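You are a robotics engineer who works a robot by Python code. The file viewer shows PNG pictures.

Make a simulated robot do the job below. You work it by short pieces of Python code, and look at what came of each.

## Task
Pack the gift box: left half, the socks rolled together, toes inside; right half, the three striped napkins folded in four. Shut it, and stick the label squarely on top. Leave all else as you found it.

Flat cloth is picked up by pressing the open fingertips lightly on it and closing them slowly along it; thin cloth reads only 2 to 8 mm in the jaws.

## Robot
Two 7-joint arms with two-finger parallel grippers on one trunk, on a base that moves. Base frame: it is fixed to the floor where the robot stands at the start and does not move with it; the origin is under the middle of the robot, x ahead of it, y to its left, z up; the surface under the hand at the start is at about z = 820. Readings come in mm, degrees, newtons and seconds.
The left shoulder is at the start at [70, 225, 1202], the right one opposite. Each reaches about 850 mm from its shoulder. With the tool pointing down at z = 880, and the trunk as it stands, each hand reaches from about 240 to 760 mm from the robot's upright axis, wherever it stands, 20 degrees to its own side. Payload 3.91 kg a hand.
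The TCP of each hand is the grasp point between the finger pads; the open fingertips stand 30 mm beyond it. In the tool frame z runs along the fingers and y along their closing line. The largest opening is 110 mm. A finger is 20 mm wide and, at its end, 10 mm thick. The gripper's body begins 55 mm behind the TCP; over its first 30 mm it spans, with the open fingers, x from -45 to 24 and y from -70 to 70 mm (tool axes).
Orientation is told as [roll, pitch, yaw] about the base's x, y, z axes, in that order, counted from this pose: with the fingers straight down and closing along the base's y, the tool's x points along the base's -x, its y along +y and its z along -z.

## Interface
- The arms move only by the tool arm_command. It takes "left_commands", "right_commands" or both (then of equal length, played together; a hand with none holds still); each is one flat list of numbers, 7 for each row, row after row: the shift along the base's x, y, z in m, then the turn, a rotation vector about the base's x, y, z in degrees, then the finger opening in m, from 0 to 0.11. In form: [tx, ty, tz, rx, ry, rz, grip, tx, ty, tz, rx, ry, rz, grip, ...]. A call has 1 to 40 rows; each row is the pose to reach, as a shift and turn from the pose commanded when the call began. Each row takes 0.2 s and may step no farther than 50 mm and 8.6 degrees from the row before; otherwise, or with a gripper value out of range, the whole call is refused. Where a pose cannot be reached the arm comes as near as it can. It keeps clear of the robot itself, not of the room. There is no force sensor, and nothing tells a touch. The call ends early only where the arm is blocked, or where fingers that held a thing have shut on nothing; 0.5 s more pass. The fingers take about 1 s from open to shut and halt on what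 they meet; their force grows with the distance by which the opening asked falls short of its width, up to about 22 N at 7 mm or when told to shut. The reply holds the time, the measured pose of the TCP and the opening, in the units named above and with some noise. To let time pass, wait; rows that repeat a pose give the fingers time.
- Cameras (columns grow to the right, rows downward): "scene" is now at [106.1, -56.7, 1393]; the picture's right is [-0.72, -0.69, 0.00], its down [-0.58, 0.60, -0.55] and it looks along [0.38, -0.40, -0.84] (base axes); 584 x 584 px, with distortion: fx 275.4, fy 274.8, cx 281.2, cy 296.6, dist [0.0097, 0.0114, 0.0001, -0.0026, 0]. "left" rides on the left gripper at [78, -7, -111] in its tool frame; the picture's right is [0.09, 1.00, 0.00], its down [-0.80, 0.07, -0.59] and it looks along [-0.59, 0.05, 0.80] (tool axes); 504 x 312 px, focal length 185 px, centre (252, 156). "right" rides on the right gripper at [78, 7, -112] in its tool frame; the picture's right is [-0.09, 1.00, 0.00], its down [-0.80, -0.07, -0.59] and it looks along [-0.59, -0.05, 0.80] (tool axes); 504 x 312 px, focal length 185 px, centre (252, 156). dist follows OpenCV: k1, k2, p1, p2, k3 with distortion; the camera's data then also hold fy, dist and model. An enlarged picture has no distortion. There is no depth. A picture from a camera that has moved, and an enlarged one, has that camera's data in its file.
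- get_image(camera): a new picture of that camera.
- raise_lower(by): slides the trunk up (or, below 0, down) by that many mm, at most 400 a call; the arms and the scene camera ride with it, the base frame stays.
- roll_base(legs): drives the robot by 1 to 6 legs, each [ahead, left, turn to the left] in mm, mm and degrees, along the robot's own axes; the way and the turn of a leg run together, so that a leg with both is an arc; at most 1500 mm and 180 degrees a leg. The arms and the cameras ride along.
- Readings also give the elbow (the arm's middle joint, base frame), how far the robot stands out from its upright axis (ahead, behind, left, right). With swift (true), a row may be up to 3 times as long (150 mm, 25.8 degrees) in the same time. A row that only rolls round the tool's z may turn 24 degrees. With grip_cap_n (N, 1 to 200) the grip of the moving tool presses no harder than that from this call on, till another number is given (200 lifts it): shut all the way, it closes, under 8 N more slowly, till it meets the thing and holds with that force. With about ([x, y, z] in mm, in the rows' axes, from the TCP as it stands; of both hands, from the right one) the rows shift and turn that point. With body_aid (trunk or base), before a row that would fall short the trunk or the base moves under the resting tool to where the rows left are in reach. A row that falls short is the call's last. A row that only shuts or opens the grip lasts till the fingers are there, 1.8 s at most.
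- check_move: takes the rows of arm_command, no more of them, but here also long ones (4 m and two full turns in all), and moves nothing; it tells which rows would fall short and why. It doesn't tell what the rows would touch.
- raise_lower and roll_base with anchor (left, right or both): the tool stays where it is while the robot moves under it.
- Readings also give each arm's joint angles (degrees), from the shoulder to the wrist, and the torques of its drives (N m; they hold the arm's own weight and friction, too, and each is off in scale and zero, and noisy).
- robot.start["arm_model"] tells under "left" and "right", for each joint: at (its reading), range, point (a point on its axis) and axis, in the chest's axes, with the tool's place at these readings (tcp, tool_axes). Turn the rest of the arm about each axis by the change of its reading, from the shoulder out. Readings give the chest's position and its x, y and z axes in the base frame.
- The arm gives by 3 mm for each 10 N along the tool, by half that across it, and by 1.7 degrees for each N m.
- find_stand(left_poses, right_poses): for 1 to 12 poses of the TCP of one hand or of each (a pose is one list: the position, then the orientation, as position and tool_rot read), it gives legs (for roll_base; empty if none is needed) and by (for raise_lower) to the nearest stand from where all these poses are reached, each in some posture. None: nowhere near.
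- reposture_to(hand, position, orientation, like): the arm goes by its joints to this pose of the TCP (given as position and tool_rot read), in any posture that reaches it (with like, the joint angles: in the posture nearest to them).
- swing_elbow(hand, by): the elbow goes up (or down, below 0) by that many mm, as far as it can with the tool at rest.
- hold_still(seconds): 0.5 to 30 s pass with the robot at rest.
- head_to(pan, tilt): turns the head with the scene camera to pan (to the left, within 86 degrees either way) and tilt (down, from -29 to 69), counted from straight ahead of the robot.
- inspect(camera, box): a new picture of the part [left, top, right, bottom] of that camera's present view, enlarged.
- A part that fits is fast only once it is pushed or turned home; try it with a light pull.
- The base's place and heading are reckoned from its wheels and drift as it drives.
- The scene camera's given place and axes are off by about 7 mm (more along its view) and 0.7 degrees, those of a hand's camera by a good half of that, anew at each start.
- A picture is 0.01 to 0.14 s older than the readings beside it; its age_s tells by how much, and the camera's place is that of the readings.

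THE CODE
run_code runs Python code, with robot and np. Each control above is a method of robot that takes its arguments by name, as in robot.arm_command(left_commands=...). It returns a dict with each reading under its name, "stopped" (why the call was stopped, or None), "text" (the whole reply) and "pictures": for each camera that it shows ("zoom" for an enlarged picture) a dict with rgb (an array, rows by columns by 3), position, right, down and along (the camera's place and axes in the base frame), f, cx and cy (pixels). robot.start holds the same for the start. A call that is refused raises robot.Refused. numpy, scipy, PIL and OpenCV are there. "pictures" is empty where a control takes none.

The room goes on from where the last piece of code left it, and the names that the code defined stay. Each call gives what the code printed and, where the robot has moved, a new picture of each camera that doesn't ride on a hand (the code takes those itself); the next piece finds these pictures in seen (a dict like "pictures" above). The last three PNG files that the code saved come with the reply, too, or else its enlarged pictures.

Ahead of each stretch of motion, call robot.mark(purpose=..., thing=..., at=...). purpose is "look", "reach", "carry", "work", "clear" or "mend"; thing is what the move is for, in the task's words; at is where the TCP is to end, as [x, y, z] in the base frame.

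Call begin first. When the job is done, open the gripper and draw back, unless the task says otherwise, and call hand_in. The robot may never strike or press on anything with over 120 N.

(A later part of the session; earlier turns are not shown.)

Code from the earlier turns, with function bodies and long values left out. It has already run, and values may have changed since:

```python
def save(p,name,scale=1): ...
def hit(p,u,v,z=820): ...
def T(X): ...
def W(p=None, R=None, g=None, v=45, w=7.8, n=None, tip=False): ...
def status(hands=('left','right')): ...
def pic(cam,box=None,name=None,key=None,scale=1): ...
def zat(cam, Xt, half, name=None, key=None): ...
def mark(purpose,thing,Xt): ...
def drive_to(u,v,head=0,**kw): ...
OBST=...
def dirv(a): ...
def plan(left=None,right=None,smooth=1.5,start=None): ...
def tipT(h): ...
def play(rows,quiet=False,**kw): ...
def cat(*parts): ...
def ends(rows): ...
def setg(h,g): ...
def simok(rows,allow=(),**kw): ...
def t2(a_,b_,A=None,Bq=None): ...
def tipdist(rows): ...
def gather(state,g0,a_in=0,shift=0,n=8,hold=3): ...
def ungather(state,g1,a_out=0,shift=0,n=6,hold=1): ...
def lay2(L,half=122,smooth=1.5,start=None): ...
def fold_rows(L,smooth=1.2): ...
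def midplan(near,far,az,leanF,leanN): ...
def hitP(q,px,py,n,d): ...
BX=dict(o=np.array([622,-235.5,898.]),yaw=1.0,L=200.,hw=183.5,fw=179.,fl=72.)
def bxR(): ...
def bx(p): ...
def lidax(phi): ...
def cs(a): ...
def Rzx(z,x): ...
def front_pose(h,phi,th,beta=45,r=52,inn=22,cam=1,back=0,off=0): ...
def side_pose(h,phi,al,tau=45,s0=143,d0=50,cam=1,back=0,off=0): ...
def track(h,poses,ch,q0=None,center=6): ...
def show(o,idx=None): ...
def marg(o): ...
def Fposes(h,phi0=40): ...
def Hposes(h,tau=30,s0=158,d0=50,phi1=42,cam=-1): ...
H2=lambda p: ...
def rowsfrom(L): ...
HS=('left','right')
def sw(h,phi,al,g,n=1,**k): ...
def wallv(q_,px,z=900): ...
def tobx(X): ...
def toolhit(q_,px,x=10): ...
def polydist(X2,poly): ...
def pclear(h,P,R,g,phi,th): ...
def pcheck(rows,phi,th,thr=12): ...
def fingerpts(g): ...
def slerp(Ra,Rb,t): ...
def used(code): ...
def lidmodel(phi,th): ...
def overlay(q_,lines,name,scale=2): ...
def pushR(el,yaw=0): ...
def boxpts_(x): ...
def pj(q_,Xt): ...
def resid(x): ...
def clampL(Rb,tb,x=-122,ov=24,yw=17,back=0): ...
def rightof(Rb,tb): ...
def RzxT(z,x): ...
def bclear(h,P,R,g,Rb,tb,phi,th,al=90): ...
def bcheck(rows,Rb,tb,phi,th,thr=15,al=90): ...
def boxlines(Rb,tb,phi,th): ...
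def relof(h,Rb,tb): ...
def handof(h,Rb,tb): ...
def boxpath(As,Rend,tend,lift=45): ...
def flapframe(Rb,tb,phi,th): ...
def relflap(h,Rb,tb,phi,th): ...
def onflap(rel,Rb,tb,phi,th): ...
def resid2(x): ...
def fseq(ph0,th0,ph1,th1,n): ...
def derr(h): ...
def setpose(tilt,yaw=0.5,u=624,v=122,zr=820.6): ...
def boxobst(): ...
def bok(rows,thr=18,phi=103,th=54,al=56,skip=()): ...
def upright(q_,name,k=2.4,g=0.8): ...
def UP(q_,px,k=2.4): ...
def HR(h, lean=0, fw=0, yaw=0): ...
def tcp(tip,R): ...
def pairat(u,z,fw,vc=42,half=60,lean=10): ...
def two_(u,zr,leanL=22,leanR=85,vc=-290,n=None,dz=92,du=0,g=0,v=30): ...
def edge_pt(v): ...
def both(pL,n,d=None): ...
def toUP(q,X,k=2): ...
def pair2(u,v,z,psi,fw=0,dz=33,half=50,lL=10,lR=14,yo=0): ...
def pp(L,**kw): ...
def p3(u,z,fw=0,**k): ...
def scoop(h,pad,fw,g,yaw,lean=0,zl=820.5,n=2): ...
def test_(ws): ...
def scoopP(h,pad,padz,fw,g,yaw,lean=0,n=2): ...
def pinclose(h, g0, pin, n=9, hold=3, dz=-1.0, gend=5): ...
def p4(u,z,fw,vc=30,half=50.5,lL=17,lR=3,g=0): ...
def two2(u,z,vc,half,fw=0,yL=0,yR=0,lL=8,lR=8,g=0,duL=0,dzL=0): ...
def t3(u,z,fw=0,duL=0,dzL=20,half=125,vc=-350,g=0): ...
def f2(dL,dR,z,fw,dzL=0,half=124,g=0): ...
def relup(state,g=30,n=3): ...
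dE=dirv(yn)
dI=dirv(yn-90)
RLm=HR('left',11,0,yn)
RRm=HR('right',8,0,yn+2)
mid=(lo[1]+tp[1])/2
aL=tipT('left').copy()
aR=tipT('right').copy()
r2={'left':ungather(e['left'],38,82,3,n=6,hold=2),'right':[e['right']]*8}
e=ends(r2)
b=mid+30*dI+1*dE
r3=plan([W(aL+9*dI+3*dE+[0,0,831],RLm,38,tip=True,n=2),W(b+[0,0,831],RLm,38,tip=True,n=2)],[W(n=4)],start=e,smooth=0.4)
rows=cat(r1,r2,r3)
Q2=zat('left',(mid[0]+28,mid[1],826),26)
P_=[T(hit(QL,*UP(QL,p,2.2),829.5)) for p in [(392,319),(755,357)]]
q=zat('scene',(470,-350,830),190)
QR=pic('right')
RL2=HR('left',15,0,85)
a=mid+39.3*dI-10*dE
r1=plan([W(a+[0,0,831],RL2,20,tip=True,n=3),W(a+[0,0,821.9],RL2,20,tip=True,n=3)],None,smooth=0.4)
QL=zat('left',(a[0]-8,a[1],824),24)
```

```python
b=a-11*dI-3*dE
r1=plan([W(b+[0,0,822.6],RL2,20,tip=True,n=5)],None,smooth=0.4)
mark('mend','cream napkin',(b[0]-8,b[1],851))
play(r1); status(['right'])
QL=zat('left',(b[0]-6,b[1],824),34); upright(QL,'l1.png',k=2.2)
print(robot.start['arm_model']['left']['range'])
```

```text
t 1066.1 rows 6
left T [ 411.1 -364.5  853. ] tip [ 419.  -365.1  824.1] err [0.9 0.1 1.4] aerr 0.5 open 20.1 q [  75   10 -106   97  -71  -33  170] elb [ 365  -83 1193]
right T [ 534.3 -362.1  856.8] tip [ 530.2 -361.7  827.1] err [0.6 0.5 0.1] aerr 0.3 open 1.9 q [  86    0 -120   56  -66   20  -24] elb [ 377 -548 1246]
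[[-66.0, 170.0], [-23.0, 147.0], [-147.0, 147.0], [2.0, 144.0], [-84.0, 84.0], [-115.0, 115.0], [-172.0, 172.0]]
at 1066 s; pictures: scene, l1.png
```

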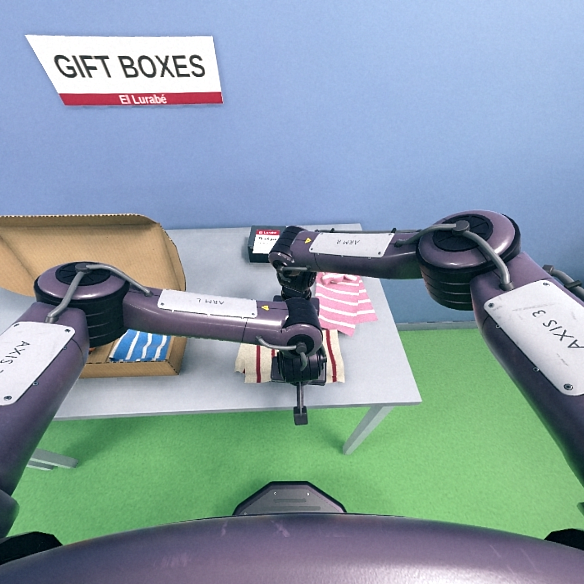

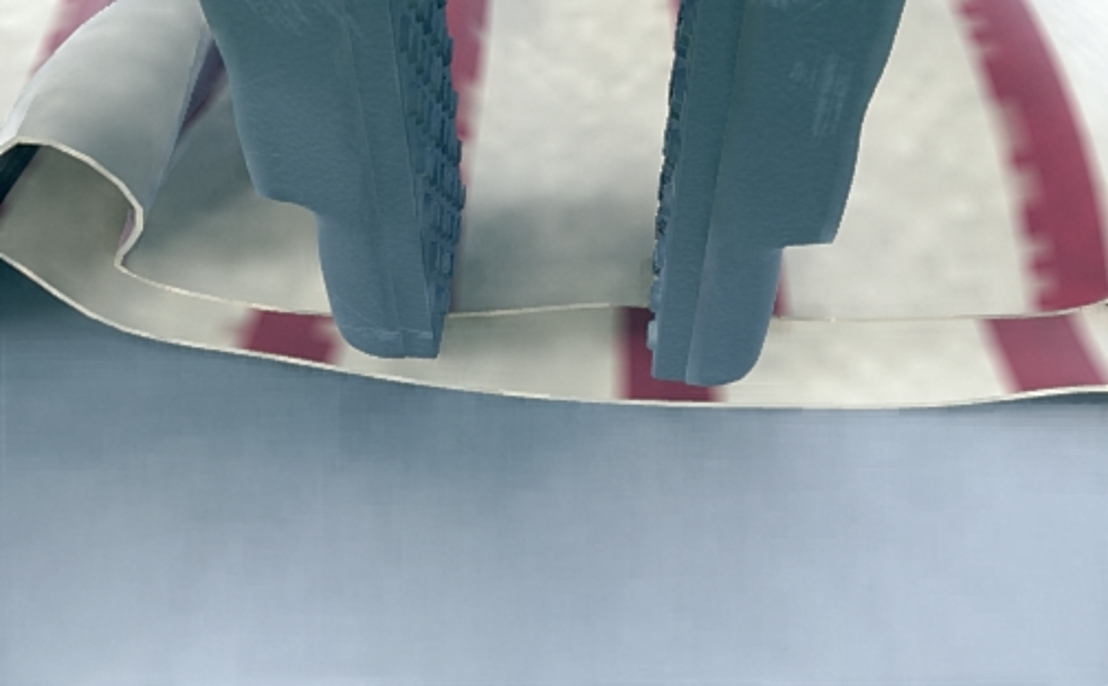

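```python
aR=tipT('right').copy(); aR[2]=0
pm=T(hit(QL,*UP(QL,(315,365),2.2),821.2)); print((pm-mid)@dI,(pm-mid)@dE)
RL3=HR('left',13,0,81)
c=mid+((pm-mid)@dI+3+9)*dI+((pm-mid)@dE-1)*dE
r1=plan([W(n=3),W(b+[0,0,827.5],RL2,20,tip=True,n=2),W(c+[0,0,827.5],RL3,36,tip=True,n=4),W(n=1)],[W(aR+5*dI+[0,0,829],RRm,0,tip=True,n=3),W(n=7)],smooth=0.4)
mark('reach','cream napkin',(c[0]-7,c[1],851))
simok(r1,allow=('table',)); play(r1)
QL=zat('left',(c[0]-6,c[1],824),34); upright(QL,'l1.png',k=2.2)
```

```text
18.058656823450505 9.516069396480354
left rows 16 ikerr 0.0 qmin [  65   11 -102   95  -78  -40  158] qmax [ 71  17 -94  97 -73 -35 167] 
   near {('finger', 'table'): (2, 0)}
right rows 16 ikerr 0.0 qmin [  83   -1 -119   51  -70   17  -29] qmax [  85    0 -115   54  -66   19  -26] 
   near {('finger', 'table'): (8, 0)}
t 1069.6 rows 16
left T [ 415.8 -342.8  857.3] tip [ 422.4 -343.9  828.1] err [-0.2  0.4  0.6] aerr 0.1 open 36.3 q [  77   15 -106  100  -69  -29  163] elb [ 364  -58 1204]
right T [ 539.5 -363.   858.8] tip [ 535.3 -362.7  829.1] err [0.8 0.2 0.1] aerr 0.3 open 1.9 q [  86   -1 -120   55  -66   20  -25] elb [ 377 -546 1246]
at 1070 s; pictures: scene, l1.png
```

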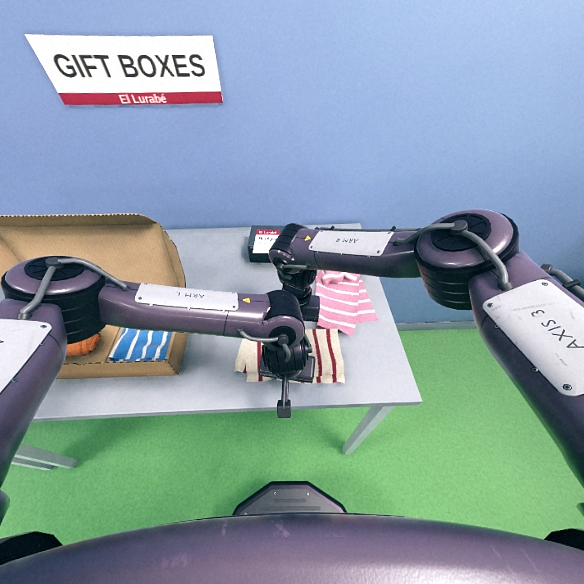

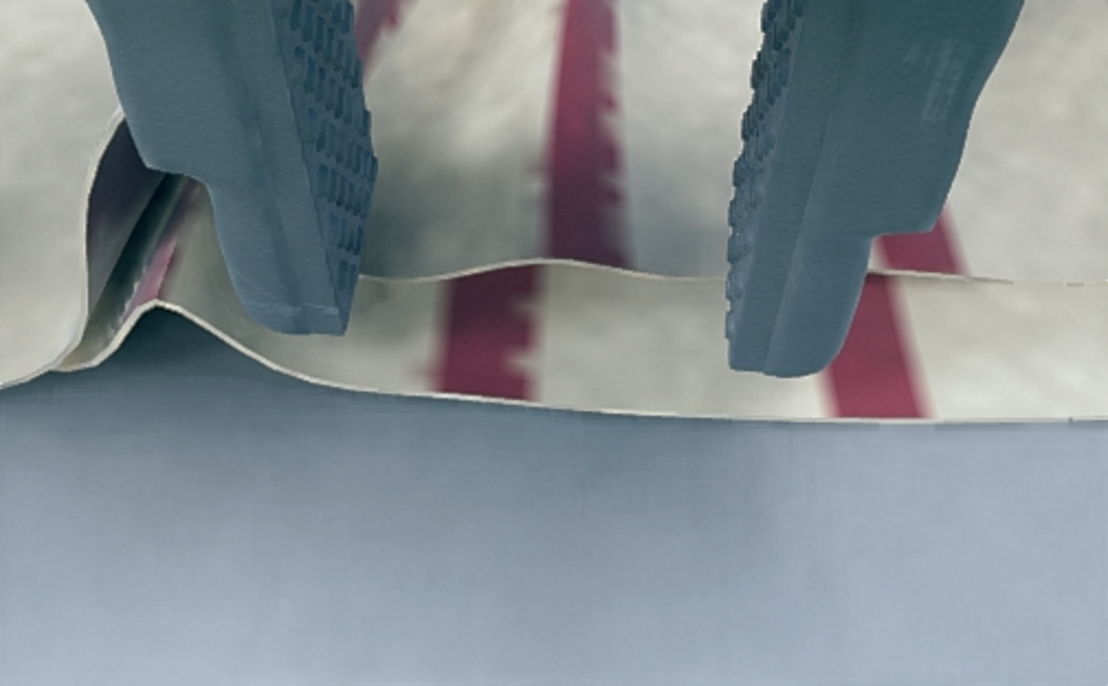

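```python
aR=tipT('right').copy(); aR[2]=0
c2=c+4.5*dI
r1=plan([W(c2+[0,0,826.5],RL3,36,tip=True,n=1),W(c2+[0,0,821.6],RL3,36,tip=True,n=2),W(n=1)],[W(n=2),W(aR-3*dI+[0,0,829],RRm,0,tip=True,n=2)],smooth=0.3)
e=ends(r1)
r2={'left':gather(e['left'],36,n=9,hold=2),'right':[e['right']]*11}
rows=cat(r1,r2); simok(rows,allow=('table',))
mark('reach','cream napkin',(c2[0]-7,c2[1],851))
play(rows,grip_cap_n=22); setg('left',0)
QL=zat('left',(c2[0]-6,c2[1],828),30); upright(QL,'l1.png',k=2.2)
```

```text
left rows 17 ikerr 0.0 qmin [  66   15 -103   96  -75  -36  156] qmax [ 74  17 -95  98 -71 -30 161] 
   near {('finger', 'table'): (1, 4)}
right rows 17 ikerr 0.0 qmin [  83   -1 -119   53  -69   16  -29] qmax [  85    0 -115   53  -67   20  -27] 
   near {('finger', 'table'): (10, 16)}
t 1075.4 rows 17
left T [ 421.  -344.3  852.9] tip [ 427.8 -345.3  823.7] err [ 0.6 -0.5  2.1] aerr 0.3 open 2.2 q [  76   15 -106   98  -68  -29  162] elb [ 364  -60 1201]
right T [ 536.3 -362.9  859. ] tip [ 532.2 -362.6  829.3] err [ 0.6 -0.1  0.3] aerr 0.3 open 1.9 q [  86    0 -120   56  -66   20  -24] elb [ 377 -548 1246]
at 1075 s; pictures: scene, l1.png
```

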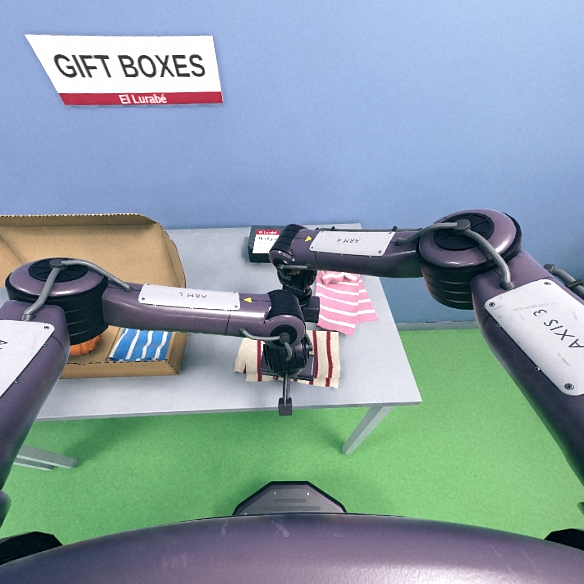

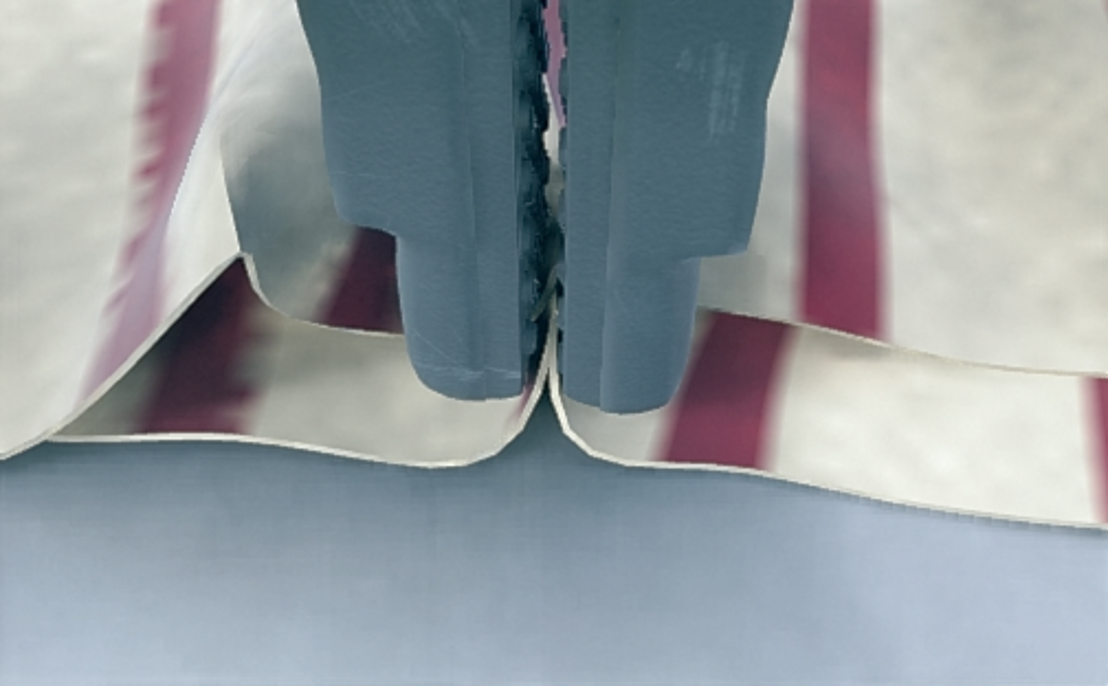

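```python
hf=52.3
def pq(u,v,z,psi,lL,lR,fw=0,half=hf):
    d=dirv(psi); c=np.array([u,v,z],float)
    return W(c+half*d,HR('left',lL,fw,psi-90),0,tip=True),W(c-half*d,HR('right',lR,fw,psi-90),0,tip=True)
L=[(3,pq(479,-354,862,170,12,9)),(3,pq(474,-352,925,162,12,9)),(3,pq(468,-350,978,146,12,9)),(3,pq(455,-347,1018,126,13,8)),(3,pq(435,-343,1050,106,14,7)),(4,pq(400,-340,1075,90,15,6))]
rows=pp(L); print(tipdist(rows)); simok(rows,allow=('table',)); bok(rows)
mark('carry','cream napkin',(400,-340,1105))
play(rows)
QS=zat('scene',(400,-340,1000),120,'s1.png')
QL=pic('left'); upright(QL,'l1.png')
QR=pic('right'); upright(QR,'r1.png')
```

```text
[106, 105, 105, 105, 104, 104, 104, 104, 104, 104, 103, 103, 104, 103, 103, 104, 104, 103, 104, 104, 105]
left rows 21 ikerr 0.0 qmin [  74   15 -106   97  -76  -30   88] qmax [120  39 -99 122 -64  22 162] 
   near {('finger', 'table'): (6, 0)}
right rows 21 ikerr 0.0 qmin [  86    0 -119   55  -72   20  -26] qmax [ 125   29 -109  119  -67   26   91] 
   near {('finger', 'table'): (13, 0)}
t 1080.1 rows 21
left T [ 399.8 -279.4 1104.4] tip [ 399.7 -287.3 1075.5] err [-0.2  0.5  0.4] aerr 0.4 open 2.2 q [ 114   41 -100  123  -69   21   86] elb [ 298   63 1372]
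right T [ 400.4 -394.9 1104.9] tip [ 400.4 -391.8 1075.1] err [0.4 0.5 0.1] aerr 0.1 open 1.9 q [ 123   29 -107  119  -69   24   91] elb [ 309 -697 1419]
at 1080 s; pictures: scene, s1.png, l1.png, r1.png
```

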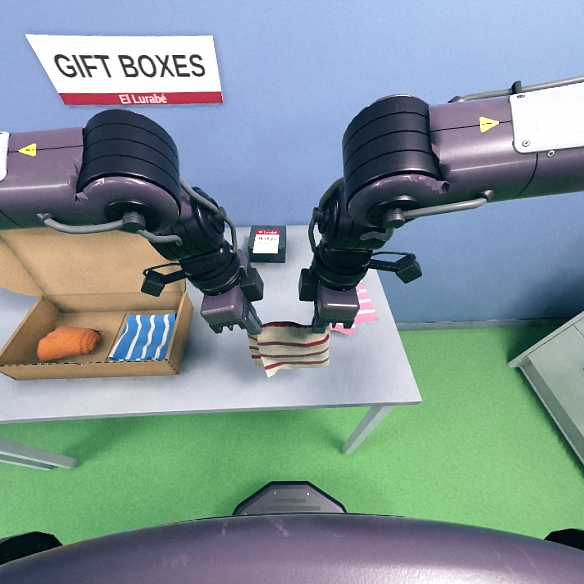

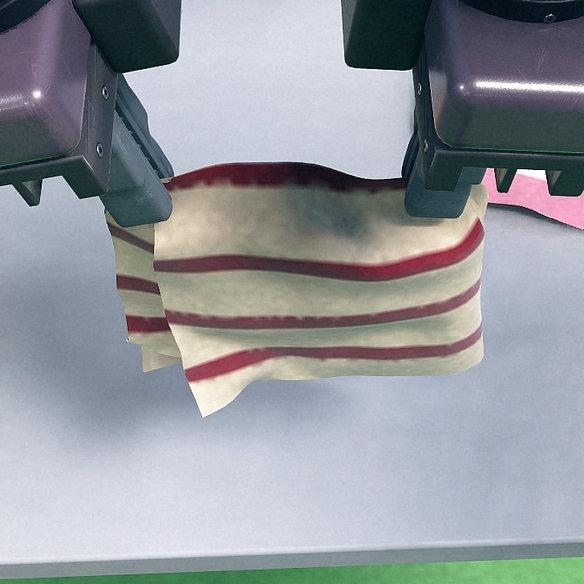

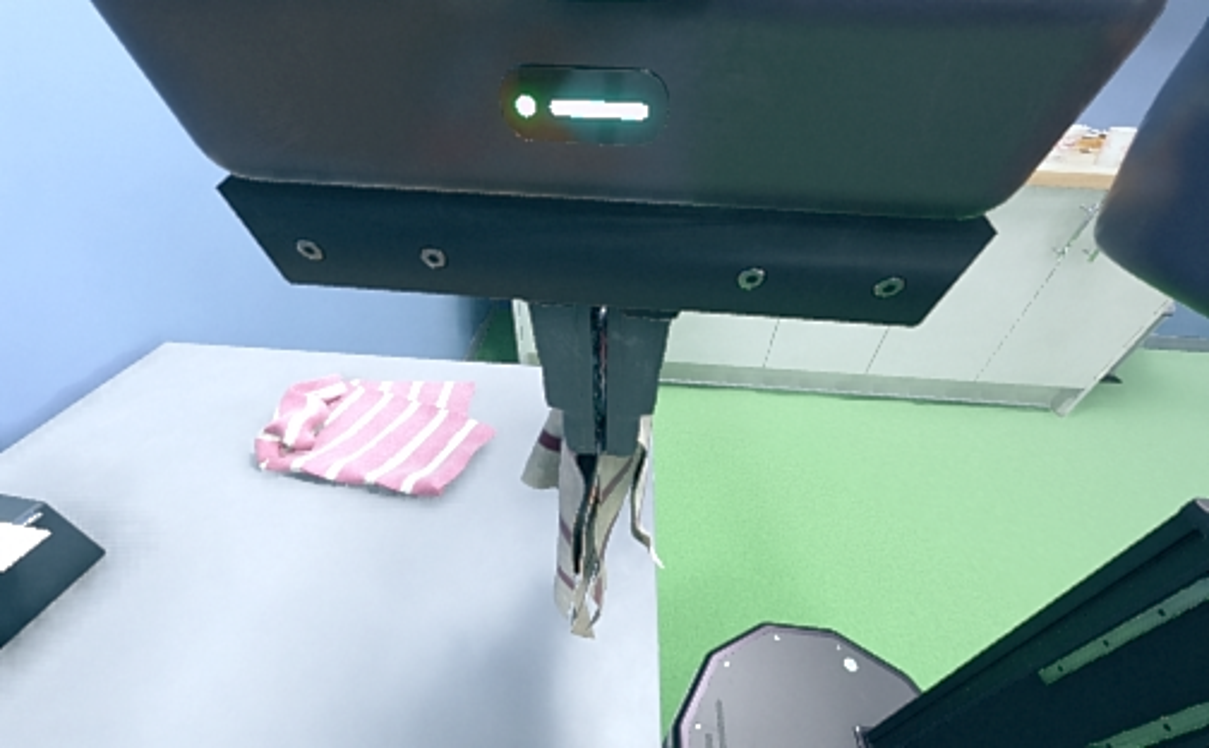

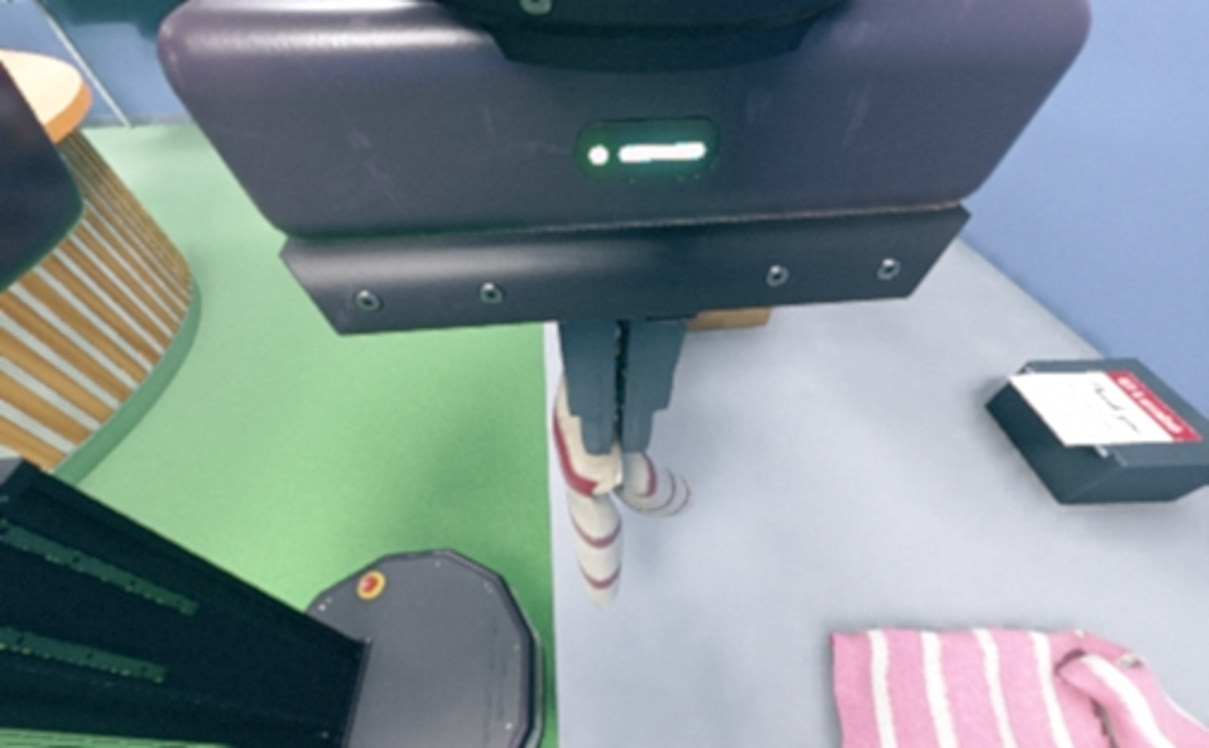

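```python
mark('carry','cream napkin',(491,38,1105))
drive_to(100,32,0); setg('left',0); setg('right',0); status()
QS=zat('scene',(520,60,880),190,'s1.png')
overlay(QS,boxlines(bxR(),BX['o'],103,54),'s2.png')
QR=pic('right'); upright(QR,'r1.png')
QL=pic('left'); upright(QL,'l1.png')
```

```text
base [97.1 36.9  0. ] 0.0 None [450.0, 260.0, 480.0, 420.0]
left T [ 491.5  100.8 1103.8] tip [ 491.4   92.9 1074.9] err [0. 0. 0.] aerr 0.0 open 2.2 q [ 114   41 -100  123  -69   20   86] elb [ 388  443 1372]
right T [ 491.5  -15.  1104.5] tip [ 491.5  -11.9 1074.7] err [0. 0. 0.] aerr 0.0 open 1.9 q [ 123   29 -107  119  -69   24   91] elb [ 401 -318 1418]
at 1085 s; pictures: scene, s2.png, r1.png, l1.png
```

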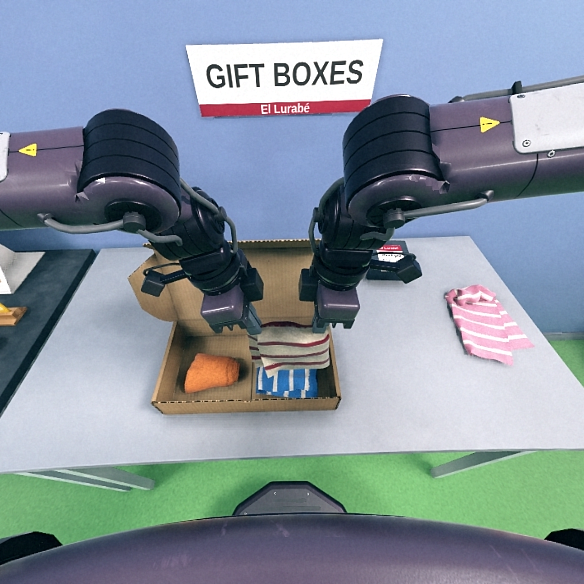

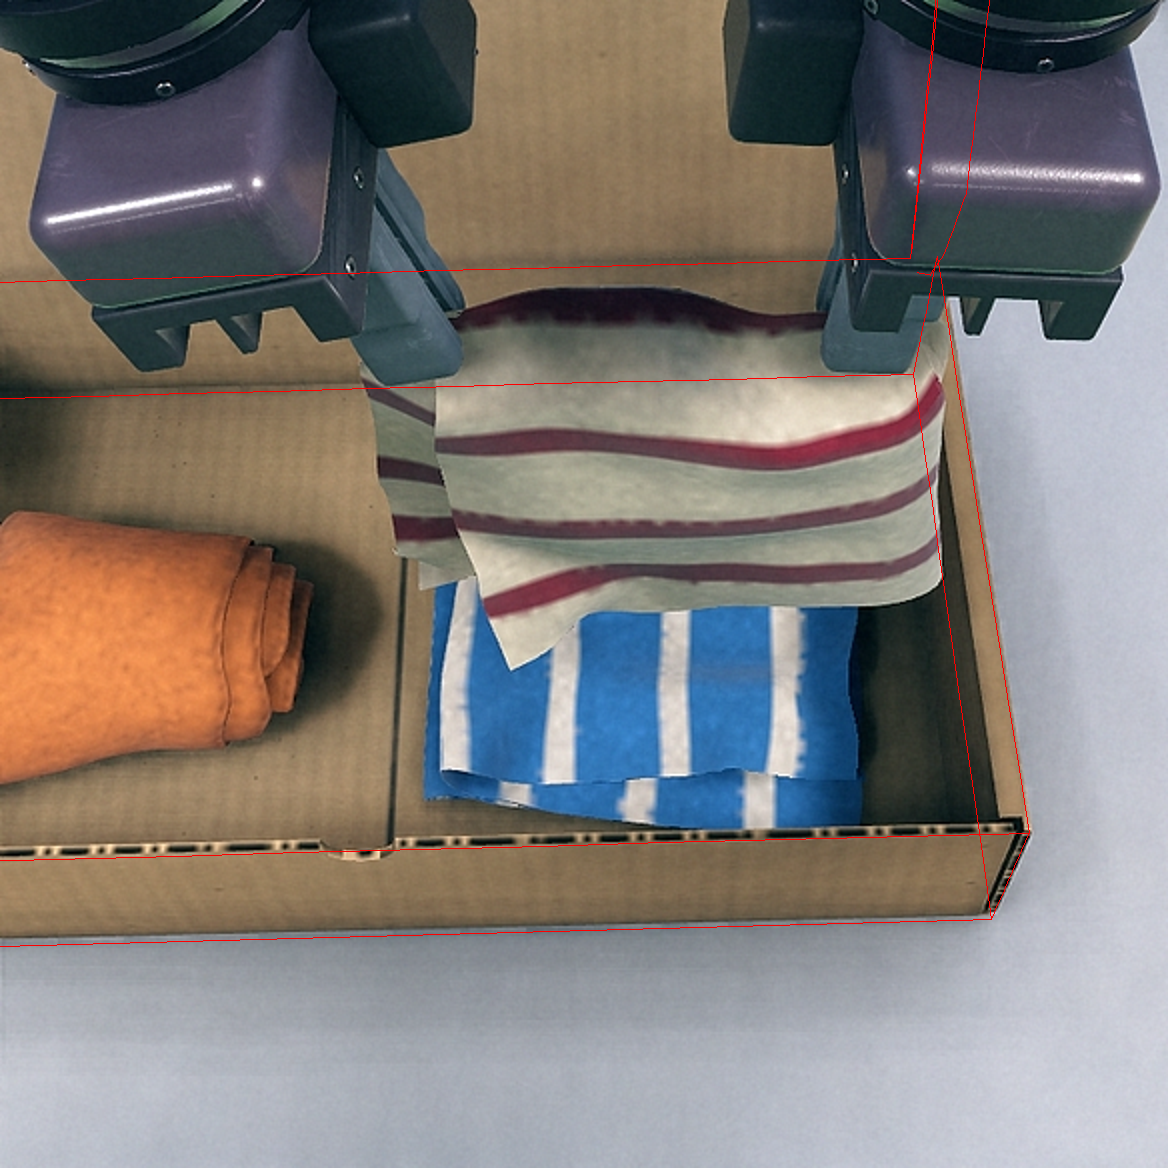

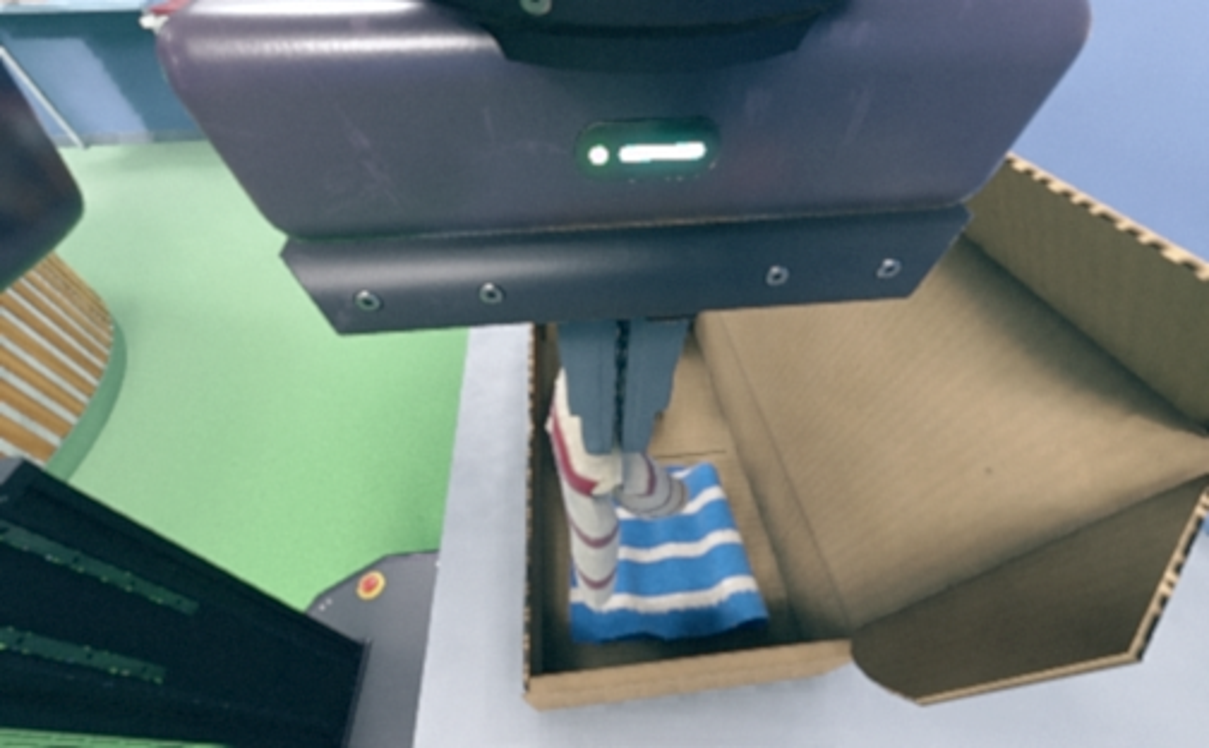

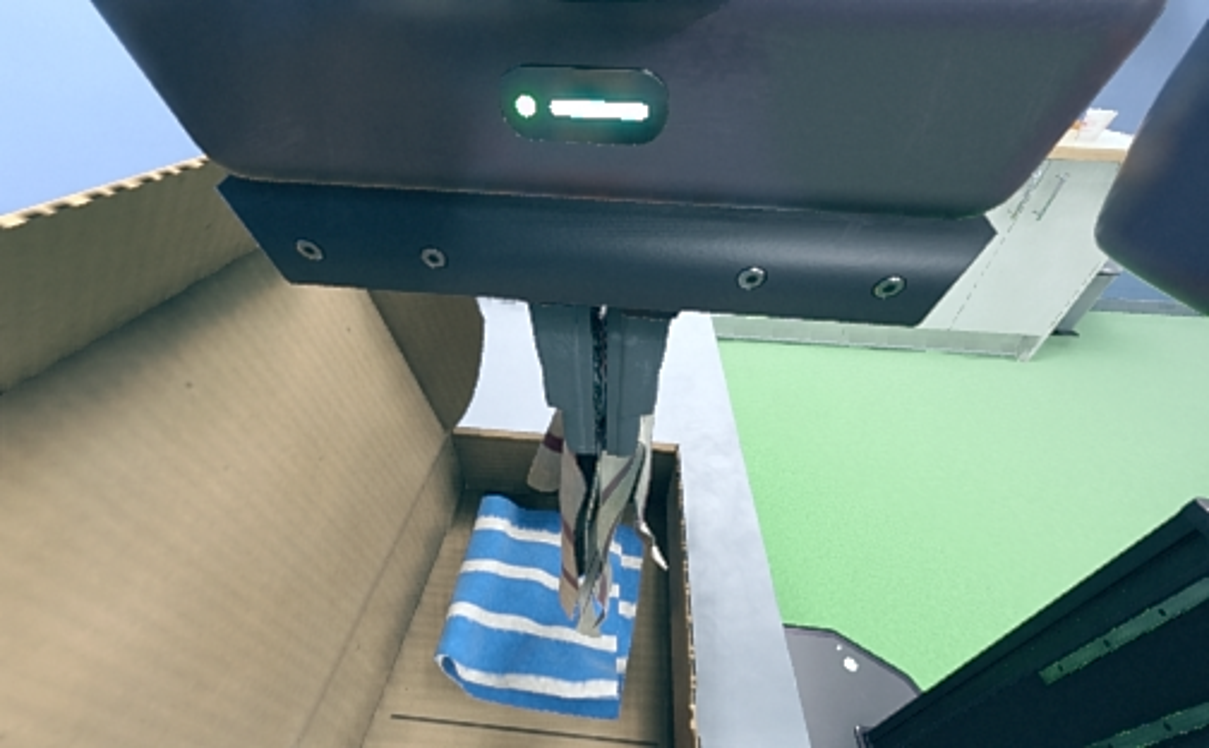

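```python
print('near top corner',t2(UP(QL,(661,568)),H2((513,668)),QL,QS))
print('lower corner',t2(UP(QL,(592,637)),H2((421,589)),QL,QS))
print('right near bottom',t2(UP(QR,(600,604)),H2((938,583)),QR,QS))
print('right far bottom',t2(UP(QR,(686,503)),UP(QL,(527,484)),QR,QL))
print('blue corners',[T(hit(QS,*H2(p),826)).round() for p in [(426,797),(860,820),(858,778)]], [T(hit(QL,*UP(QL,p),835)).round() for p in [(438,660),(483,497)]])
print('rim FR',T(hit(QS,*H2((1026,826)),899.5)).round(1),T(hit(QR,*UP(QR,(525,688)),899.5)).round(1),T(hit(QL,*UP(QL,(678,445)),899.5)).round(1))
print('divider',T(hit(QS,*H2((391,840)),823)).round(1),T(hit(QL,*UP(QL,(392,716)),823)).round(1))
```

```text
near top corner (array([458.4,  76.4, 958.3]), [0.1, 0.1])
lower corner (array([492.6, 105.5, 936.3]), [0.2, 0.2])
right near bottom (array([481.4, -41.4, 960.8]), [1.1, 1.1])
right far bottom (array([544.2,  18.6, 942.9]), [1.6, 1.6])
blue corners [array([472., 112., 826.]), array([462., -30., 826.]), array([476., -31., 826.])] [array([601.,  92., 835.]), array([610., -43., 835.])]
rim FR [434.1 -69.3 899.5] [435.9 -64.4 899.5] [435.  -69.2 899.5]
divider [458.9 123.3 823. ] [622.5 123.6 823. ]
at 1085 s; pictures: none, as the robot has not moved
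```

```python
BX['o']=np.array([633.,125.,901.]); OBST.update(boxobst())
def p5(u,z,fw,vc=32,half=52,lL=17,lR=3,g=0): return p4(u,z,fw,vc=vc,half=half,lL=lL,lR=lR,g=g)
L=[(4,p5(385,1062,0,vc=36,lL=16,lR=5)),(2,p5(372,1020,0,vc=34)),(2,p5(400,1000,0)),(2,p5(450,990,4)),(2,p5(500,965,10)),(2,p5(540,925,16)),(2,p5(568,885,21)),(3,p5(583,846,24))]
rows=pp(L,smooth=0.9); simok(rows)
for h in HS:
    print(h,[min((round(v),k) for k,v in bclear(h,P,R,g,bxR(),BX['o'],103,54,56).items() if k[1] not in('table','floor')) for P,R,g in rows[h][-8:]])
```

```text
Traceback (most recent call last):
  File "code443", line 1, in <module>
    BX['o']=np.array([633.,125.,901.]); OBST.update(boxobst())
                                        ~~~~~~~~~~~^^^^^^^^^^^
TypeError: 'NoneType' object is not iterable
at 1085 s; pictures: none, as the robot has not moved
```

```python
def p5(u,z,fw,vc=32,half=52,lL=17,lR=3,g=0): return p4(u,z,fw,vc=vc,half=half,lL=lL,lR=lR,g=g)
L=[(4,p5(385,1062,0,vc=36,lL=16,lR=5)),(2,p5(372,1020,0,vc=34)),(2,p5(400,1000,0)),(2,p5(450,990,4)),(2,p5(500,965,10)),(2,p5(540,925,16)),(2,p5(568,885,21)),(3,p5(583,846,24))]
rows=pp(L,smooth=0.9); simok(rows)
for h in HS:
    print(h,[min((round(v),k) for k,v in bclear(h,P,R,g,bxR(),BX['o'],103,54,56).items() if k[1] not in('table','floor')) for P,R,g in rows[h][-8:]])
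```

```text
left rows 20 ikerr 5.2 qmin [  72   40 -105  107  -82  -31   48] qmax [117  44 -77 142 -40  20 103] 
   near {('finger', 'table'): (21, 19)}
right rows 20 ikerr 0.0 qmin [  84   24 -118  104  -68  -34   72] qmax [ 126   31 -104  140  -55   24  113] 
   near {('finger', 'table'): (23, 19), ('finger', 'wallR'): (24, 19), ('body', 'wallR'): (11, 19)}
left [(82, ('finger', 'wF')), (79, ('body', 'lid')), (63, ('body', 'lid')), (49, ('body', 'lid')), (39, ('body', 'lid')), (33, ('body', 'lid')), (27, ('body', 'lid')), (24, ('body', 'lid'))]
right [(61, ('finger', 'wR')), (45, ('finger', 'wR')), (33, ('finger', 'wR')), (30, ('finger', 'wR')), (29, ('finger', 'wR')), (21, ('body', 'wR')), (13, ('body', 'wR')), (13, ('body', 'wR'))]
at 1085 s; pictures: scene
```

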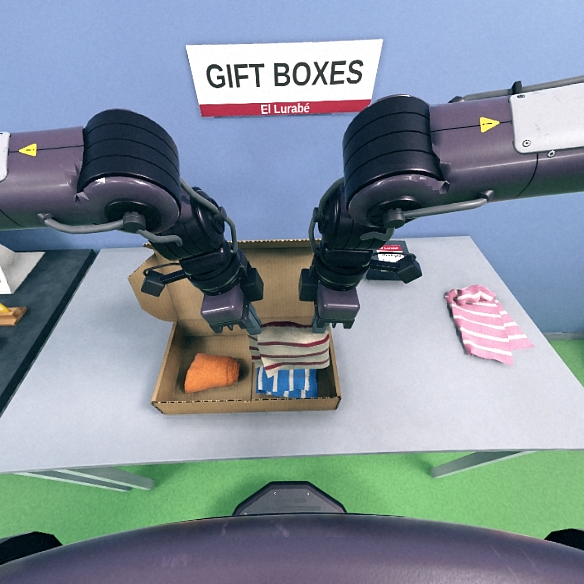

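```python
L=[(4,p5(388,1060,-7,vc=36,lL=16,lR=5)),(2,p5(378,1018,-9,vc=34)),(2,p5(404,1000,-5)),(2,p5(452,990,2)),(2,p5(500,965,10)),(2,p5(540,925,16)),(2,p5(568,885,21)),(3,p5(583,849,24))]
rows=pp(L,smooth=0.9); simok(rows); bok(rows,thr=9,skip=(('finger','floor'),))
mark('carry','cream napkin',(571,32,876))
play(rows)
QS=zat('scene',(520,40,840),130,'s1.png')
QL=pic('left'); upright(QL,'l1.png')
QR=pic('right'); upright(QR,'r1.png')
```

```text
left rows 20 ikerr 0.0 qmin [  75   39 -109  107  -68  -30   50] qmax [ 116   43 -101  138  -40   23  101] 
   near {('finger', 'table'): (24, 19)}
right rows 20 ikerr 0.0 qmin [  84   24 -118  104  -68  -33   72] qmax [ 124   31 -106  134  -56   28  106] 
   near {('body', 'wallR'): (11, 19)}
t 1089.0 rows 20
left T [571.1  92.3 875.9] tip [582.7  83.6 849.6] err [-0.3 -0.5  0.7] aerr 0.2 open 2.2 q [  87   35 -120  108  -33  -27   58] elb [ 423  420 1253]
right T [569.8 -22.5 876.9] tip [582.  -20.9 849.5] err [-1.  -0.9  0.5] aerr 0.1 open 1.9 q [  95   19 -127  106  -48  -28   81] elb [ 458 -272 1292]
at 1089 s; pictures: scene, s1.png, l1.png, r1.png
```

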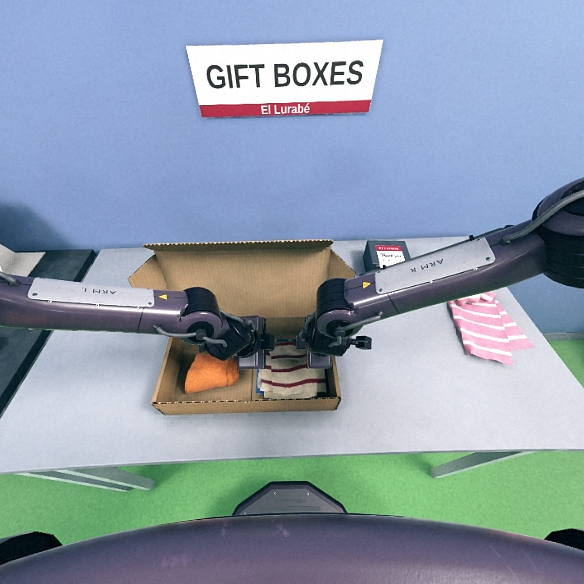

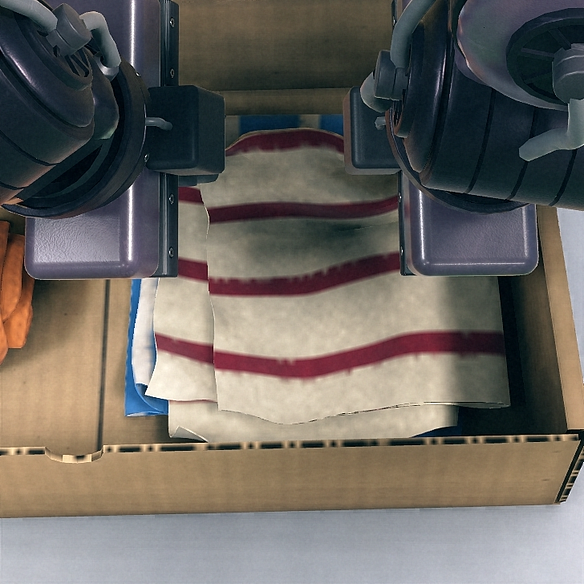

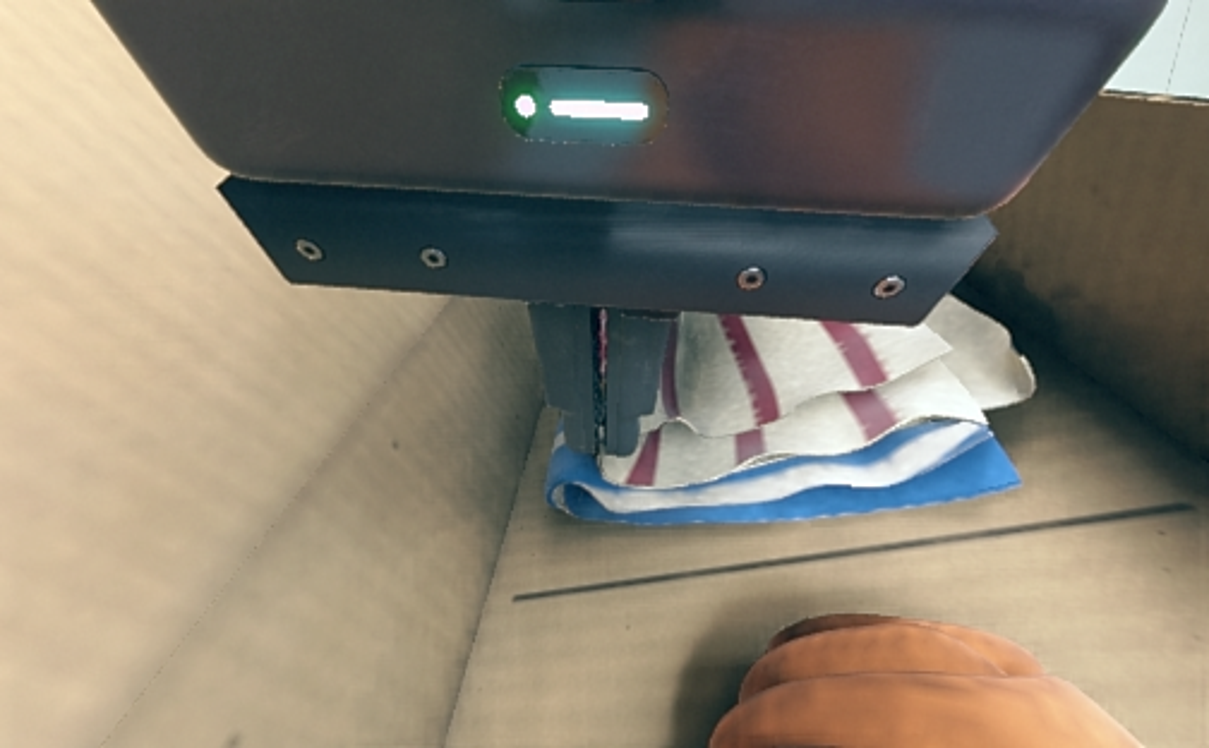

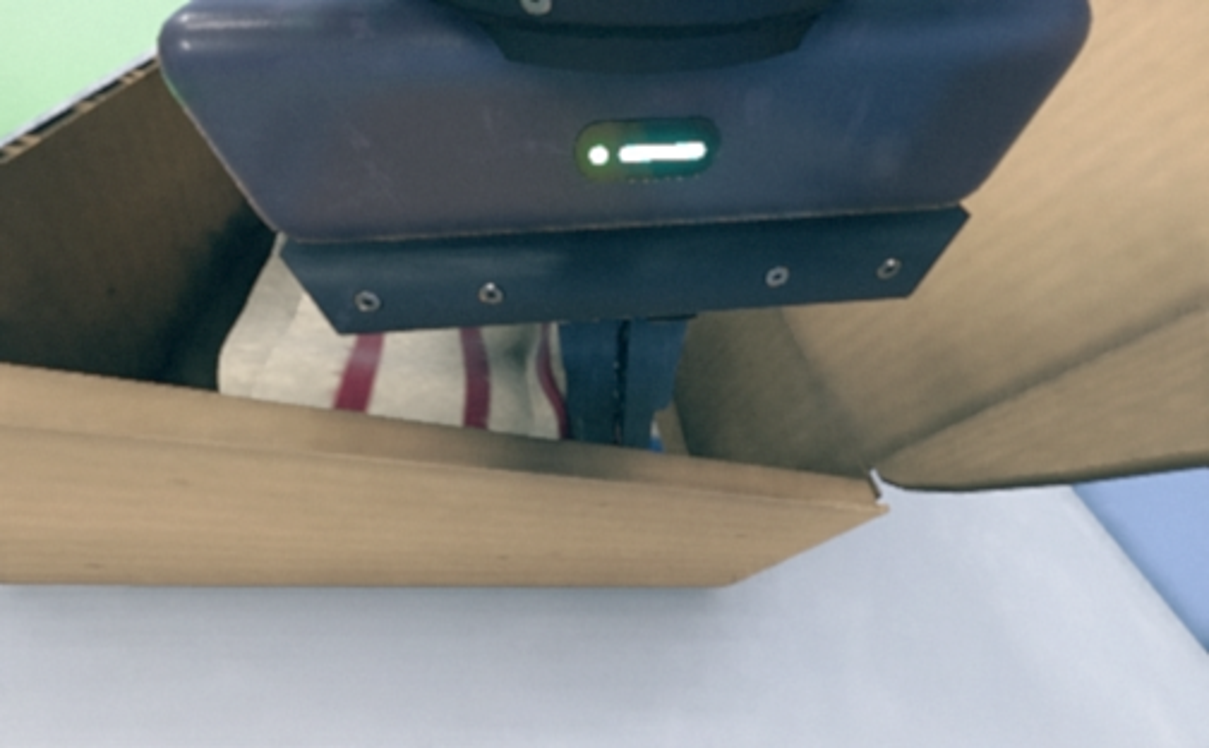

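```python
mark('clear','cream napkin',(480,30,1030))
r1=pp([(3,p5(587,854,24,g=30)),(1,p5(587,857,24,g=30)),(3,p5(575,893,21,g=32)),(3,p5(535,950,12,half=58,g=34)),(3,p5(480,1000,0,half=90,lL=12,lR=8,g=34))],smooth=0.8)
simok(r1); bok(r1,thr=8,skip=(('finger','floor'),)); play(r1)
QS=zat('scene',(530,40,830),120); save(QS,'s1.png',2)
QL=pic('left'); upright(QL,'l1.png')
q=zat('scene',(640,-510,830),170); save(q,'s2.png',2)
```

```text
left rows 14 ikerr 0.0 qmin [  77   36 -117  107  -72  -29   52] qmax [101  44 -94 124 -35   7  81] 
   near {('finger', 'table'): (23, 2), ('finger', 'wallB'): (19, 3)}
right rows 14 ikerr 0.0 qmin [  85   22 -123  104  -71  -32   73] qmax [ 109   41 -106  124  -50   10   84] 
   near {('finger', 'wallB'): (20, 3), ('body', 'wallR'): (11, 2)}
t 1092.7 rows 14
left T [ 479.3  126.9 1029.9] tip [ 479.4  120.7 1000.5] err [-0.7 -1.3  0.6] aerr 0.2 open 33.5 q [ 108   43 -107  125  -67    9   83] elb [ 392  452 1341]
right T [ 479.4  -63.2 1030. ] tip [ 479.5  -59.1 1000.3] err [-0.6 -1.1  0.3] aerr 0.2 open 34.1 q [ 113   40 -112  125  -67   11   85] elb [ 395 -368 1363]
at 1093 s; pictures: scene, s1.png, l1.png, s2.png
```

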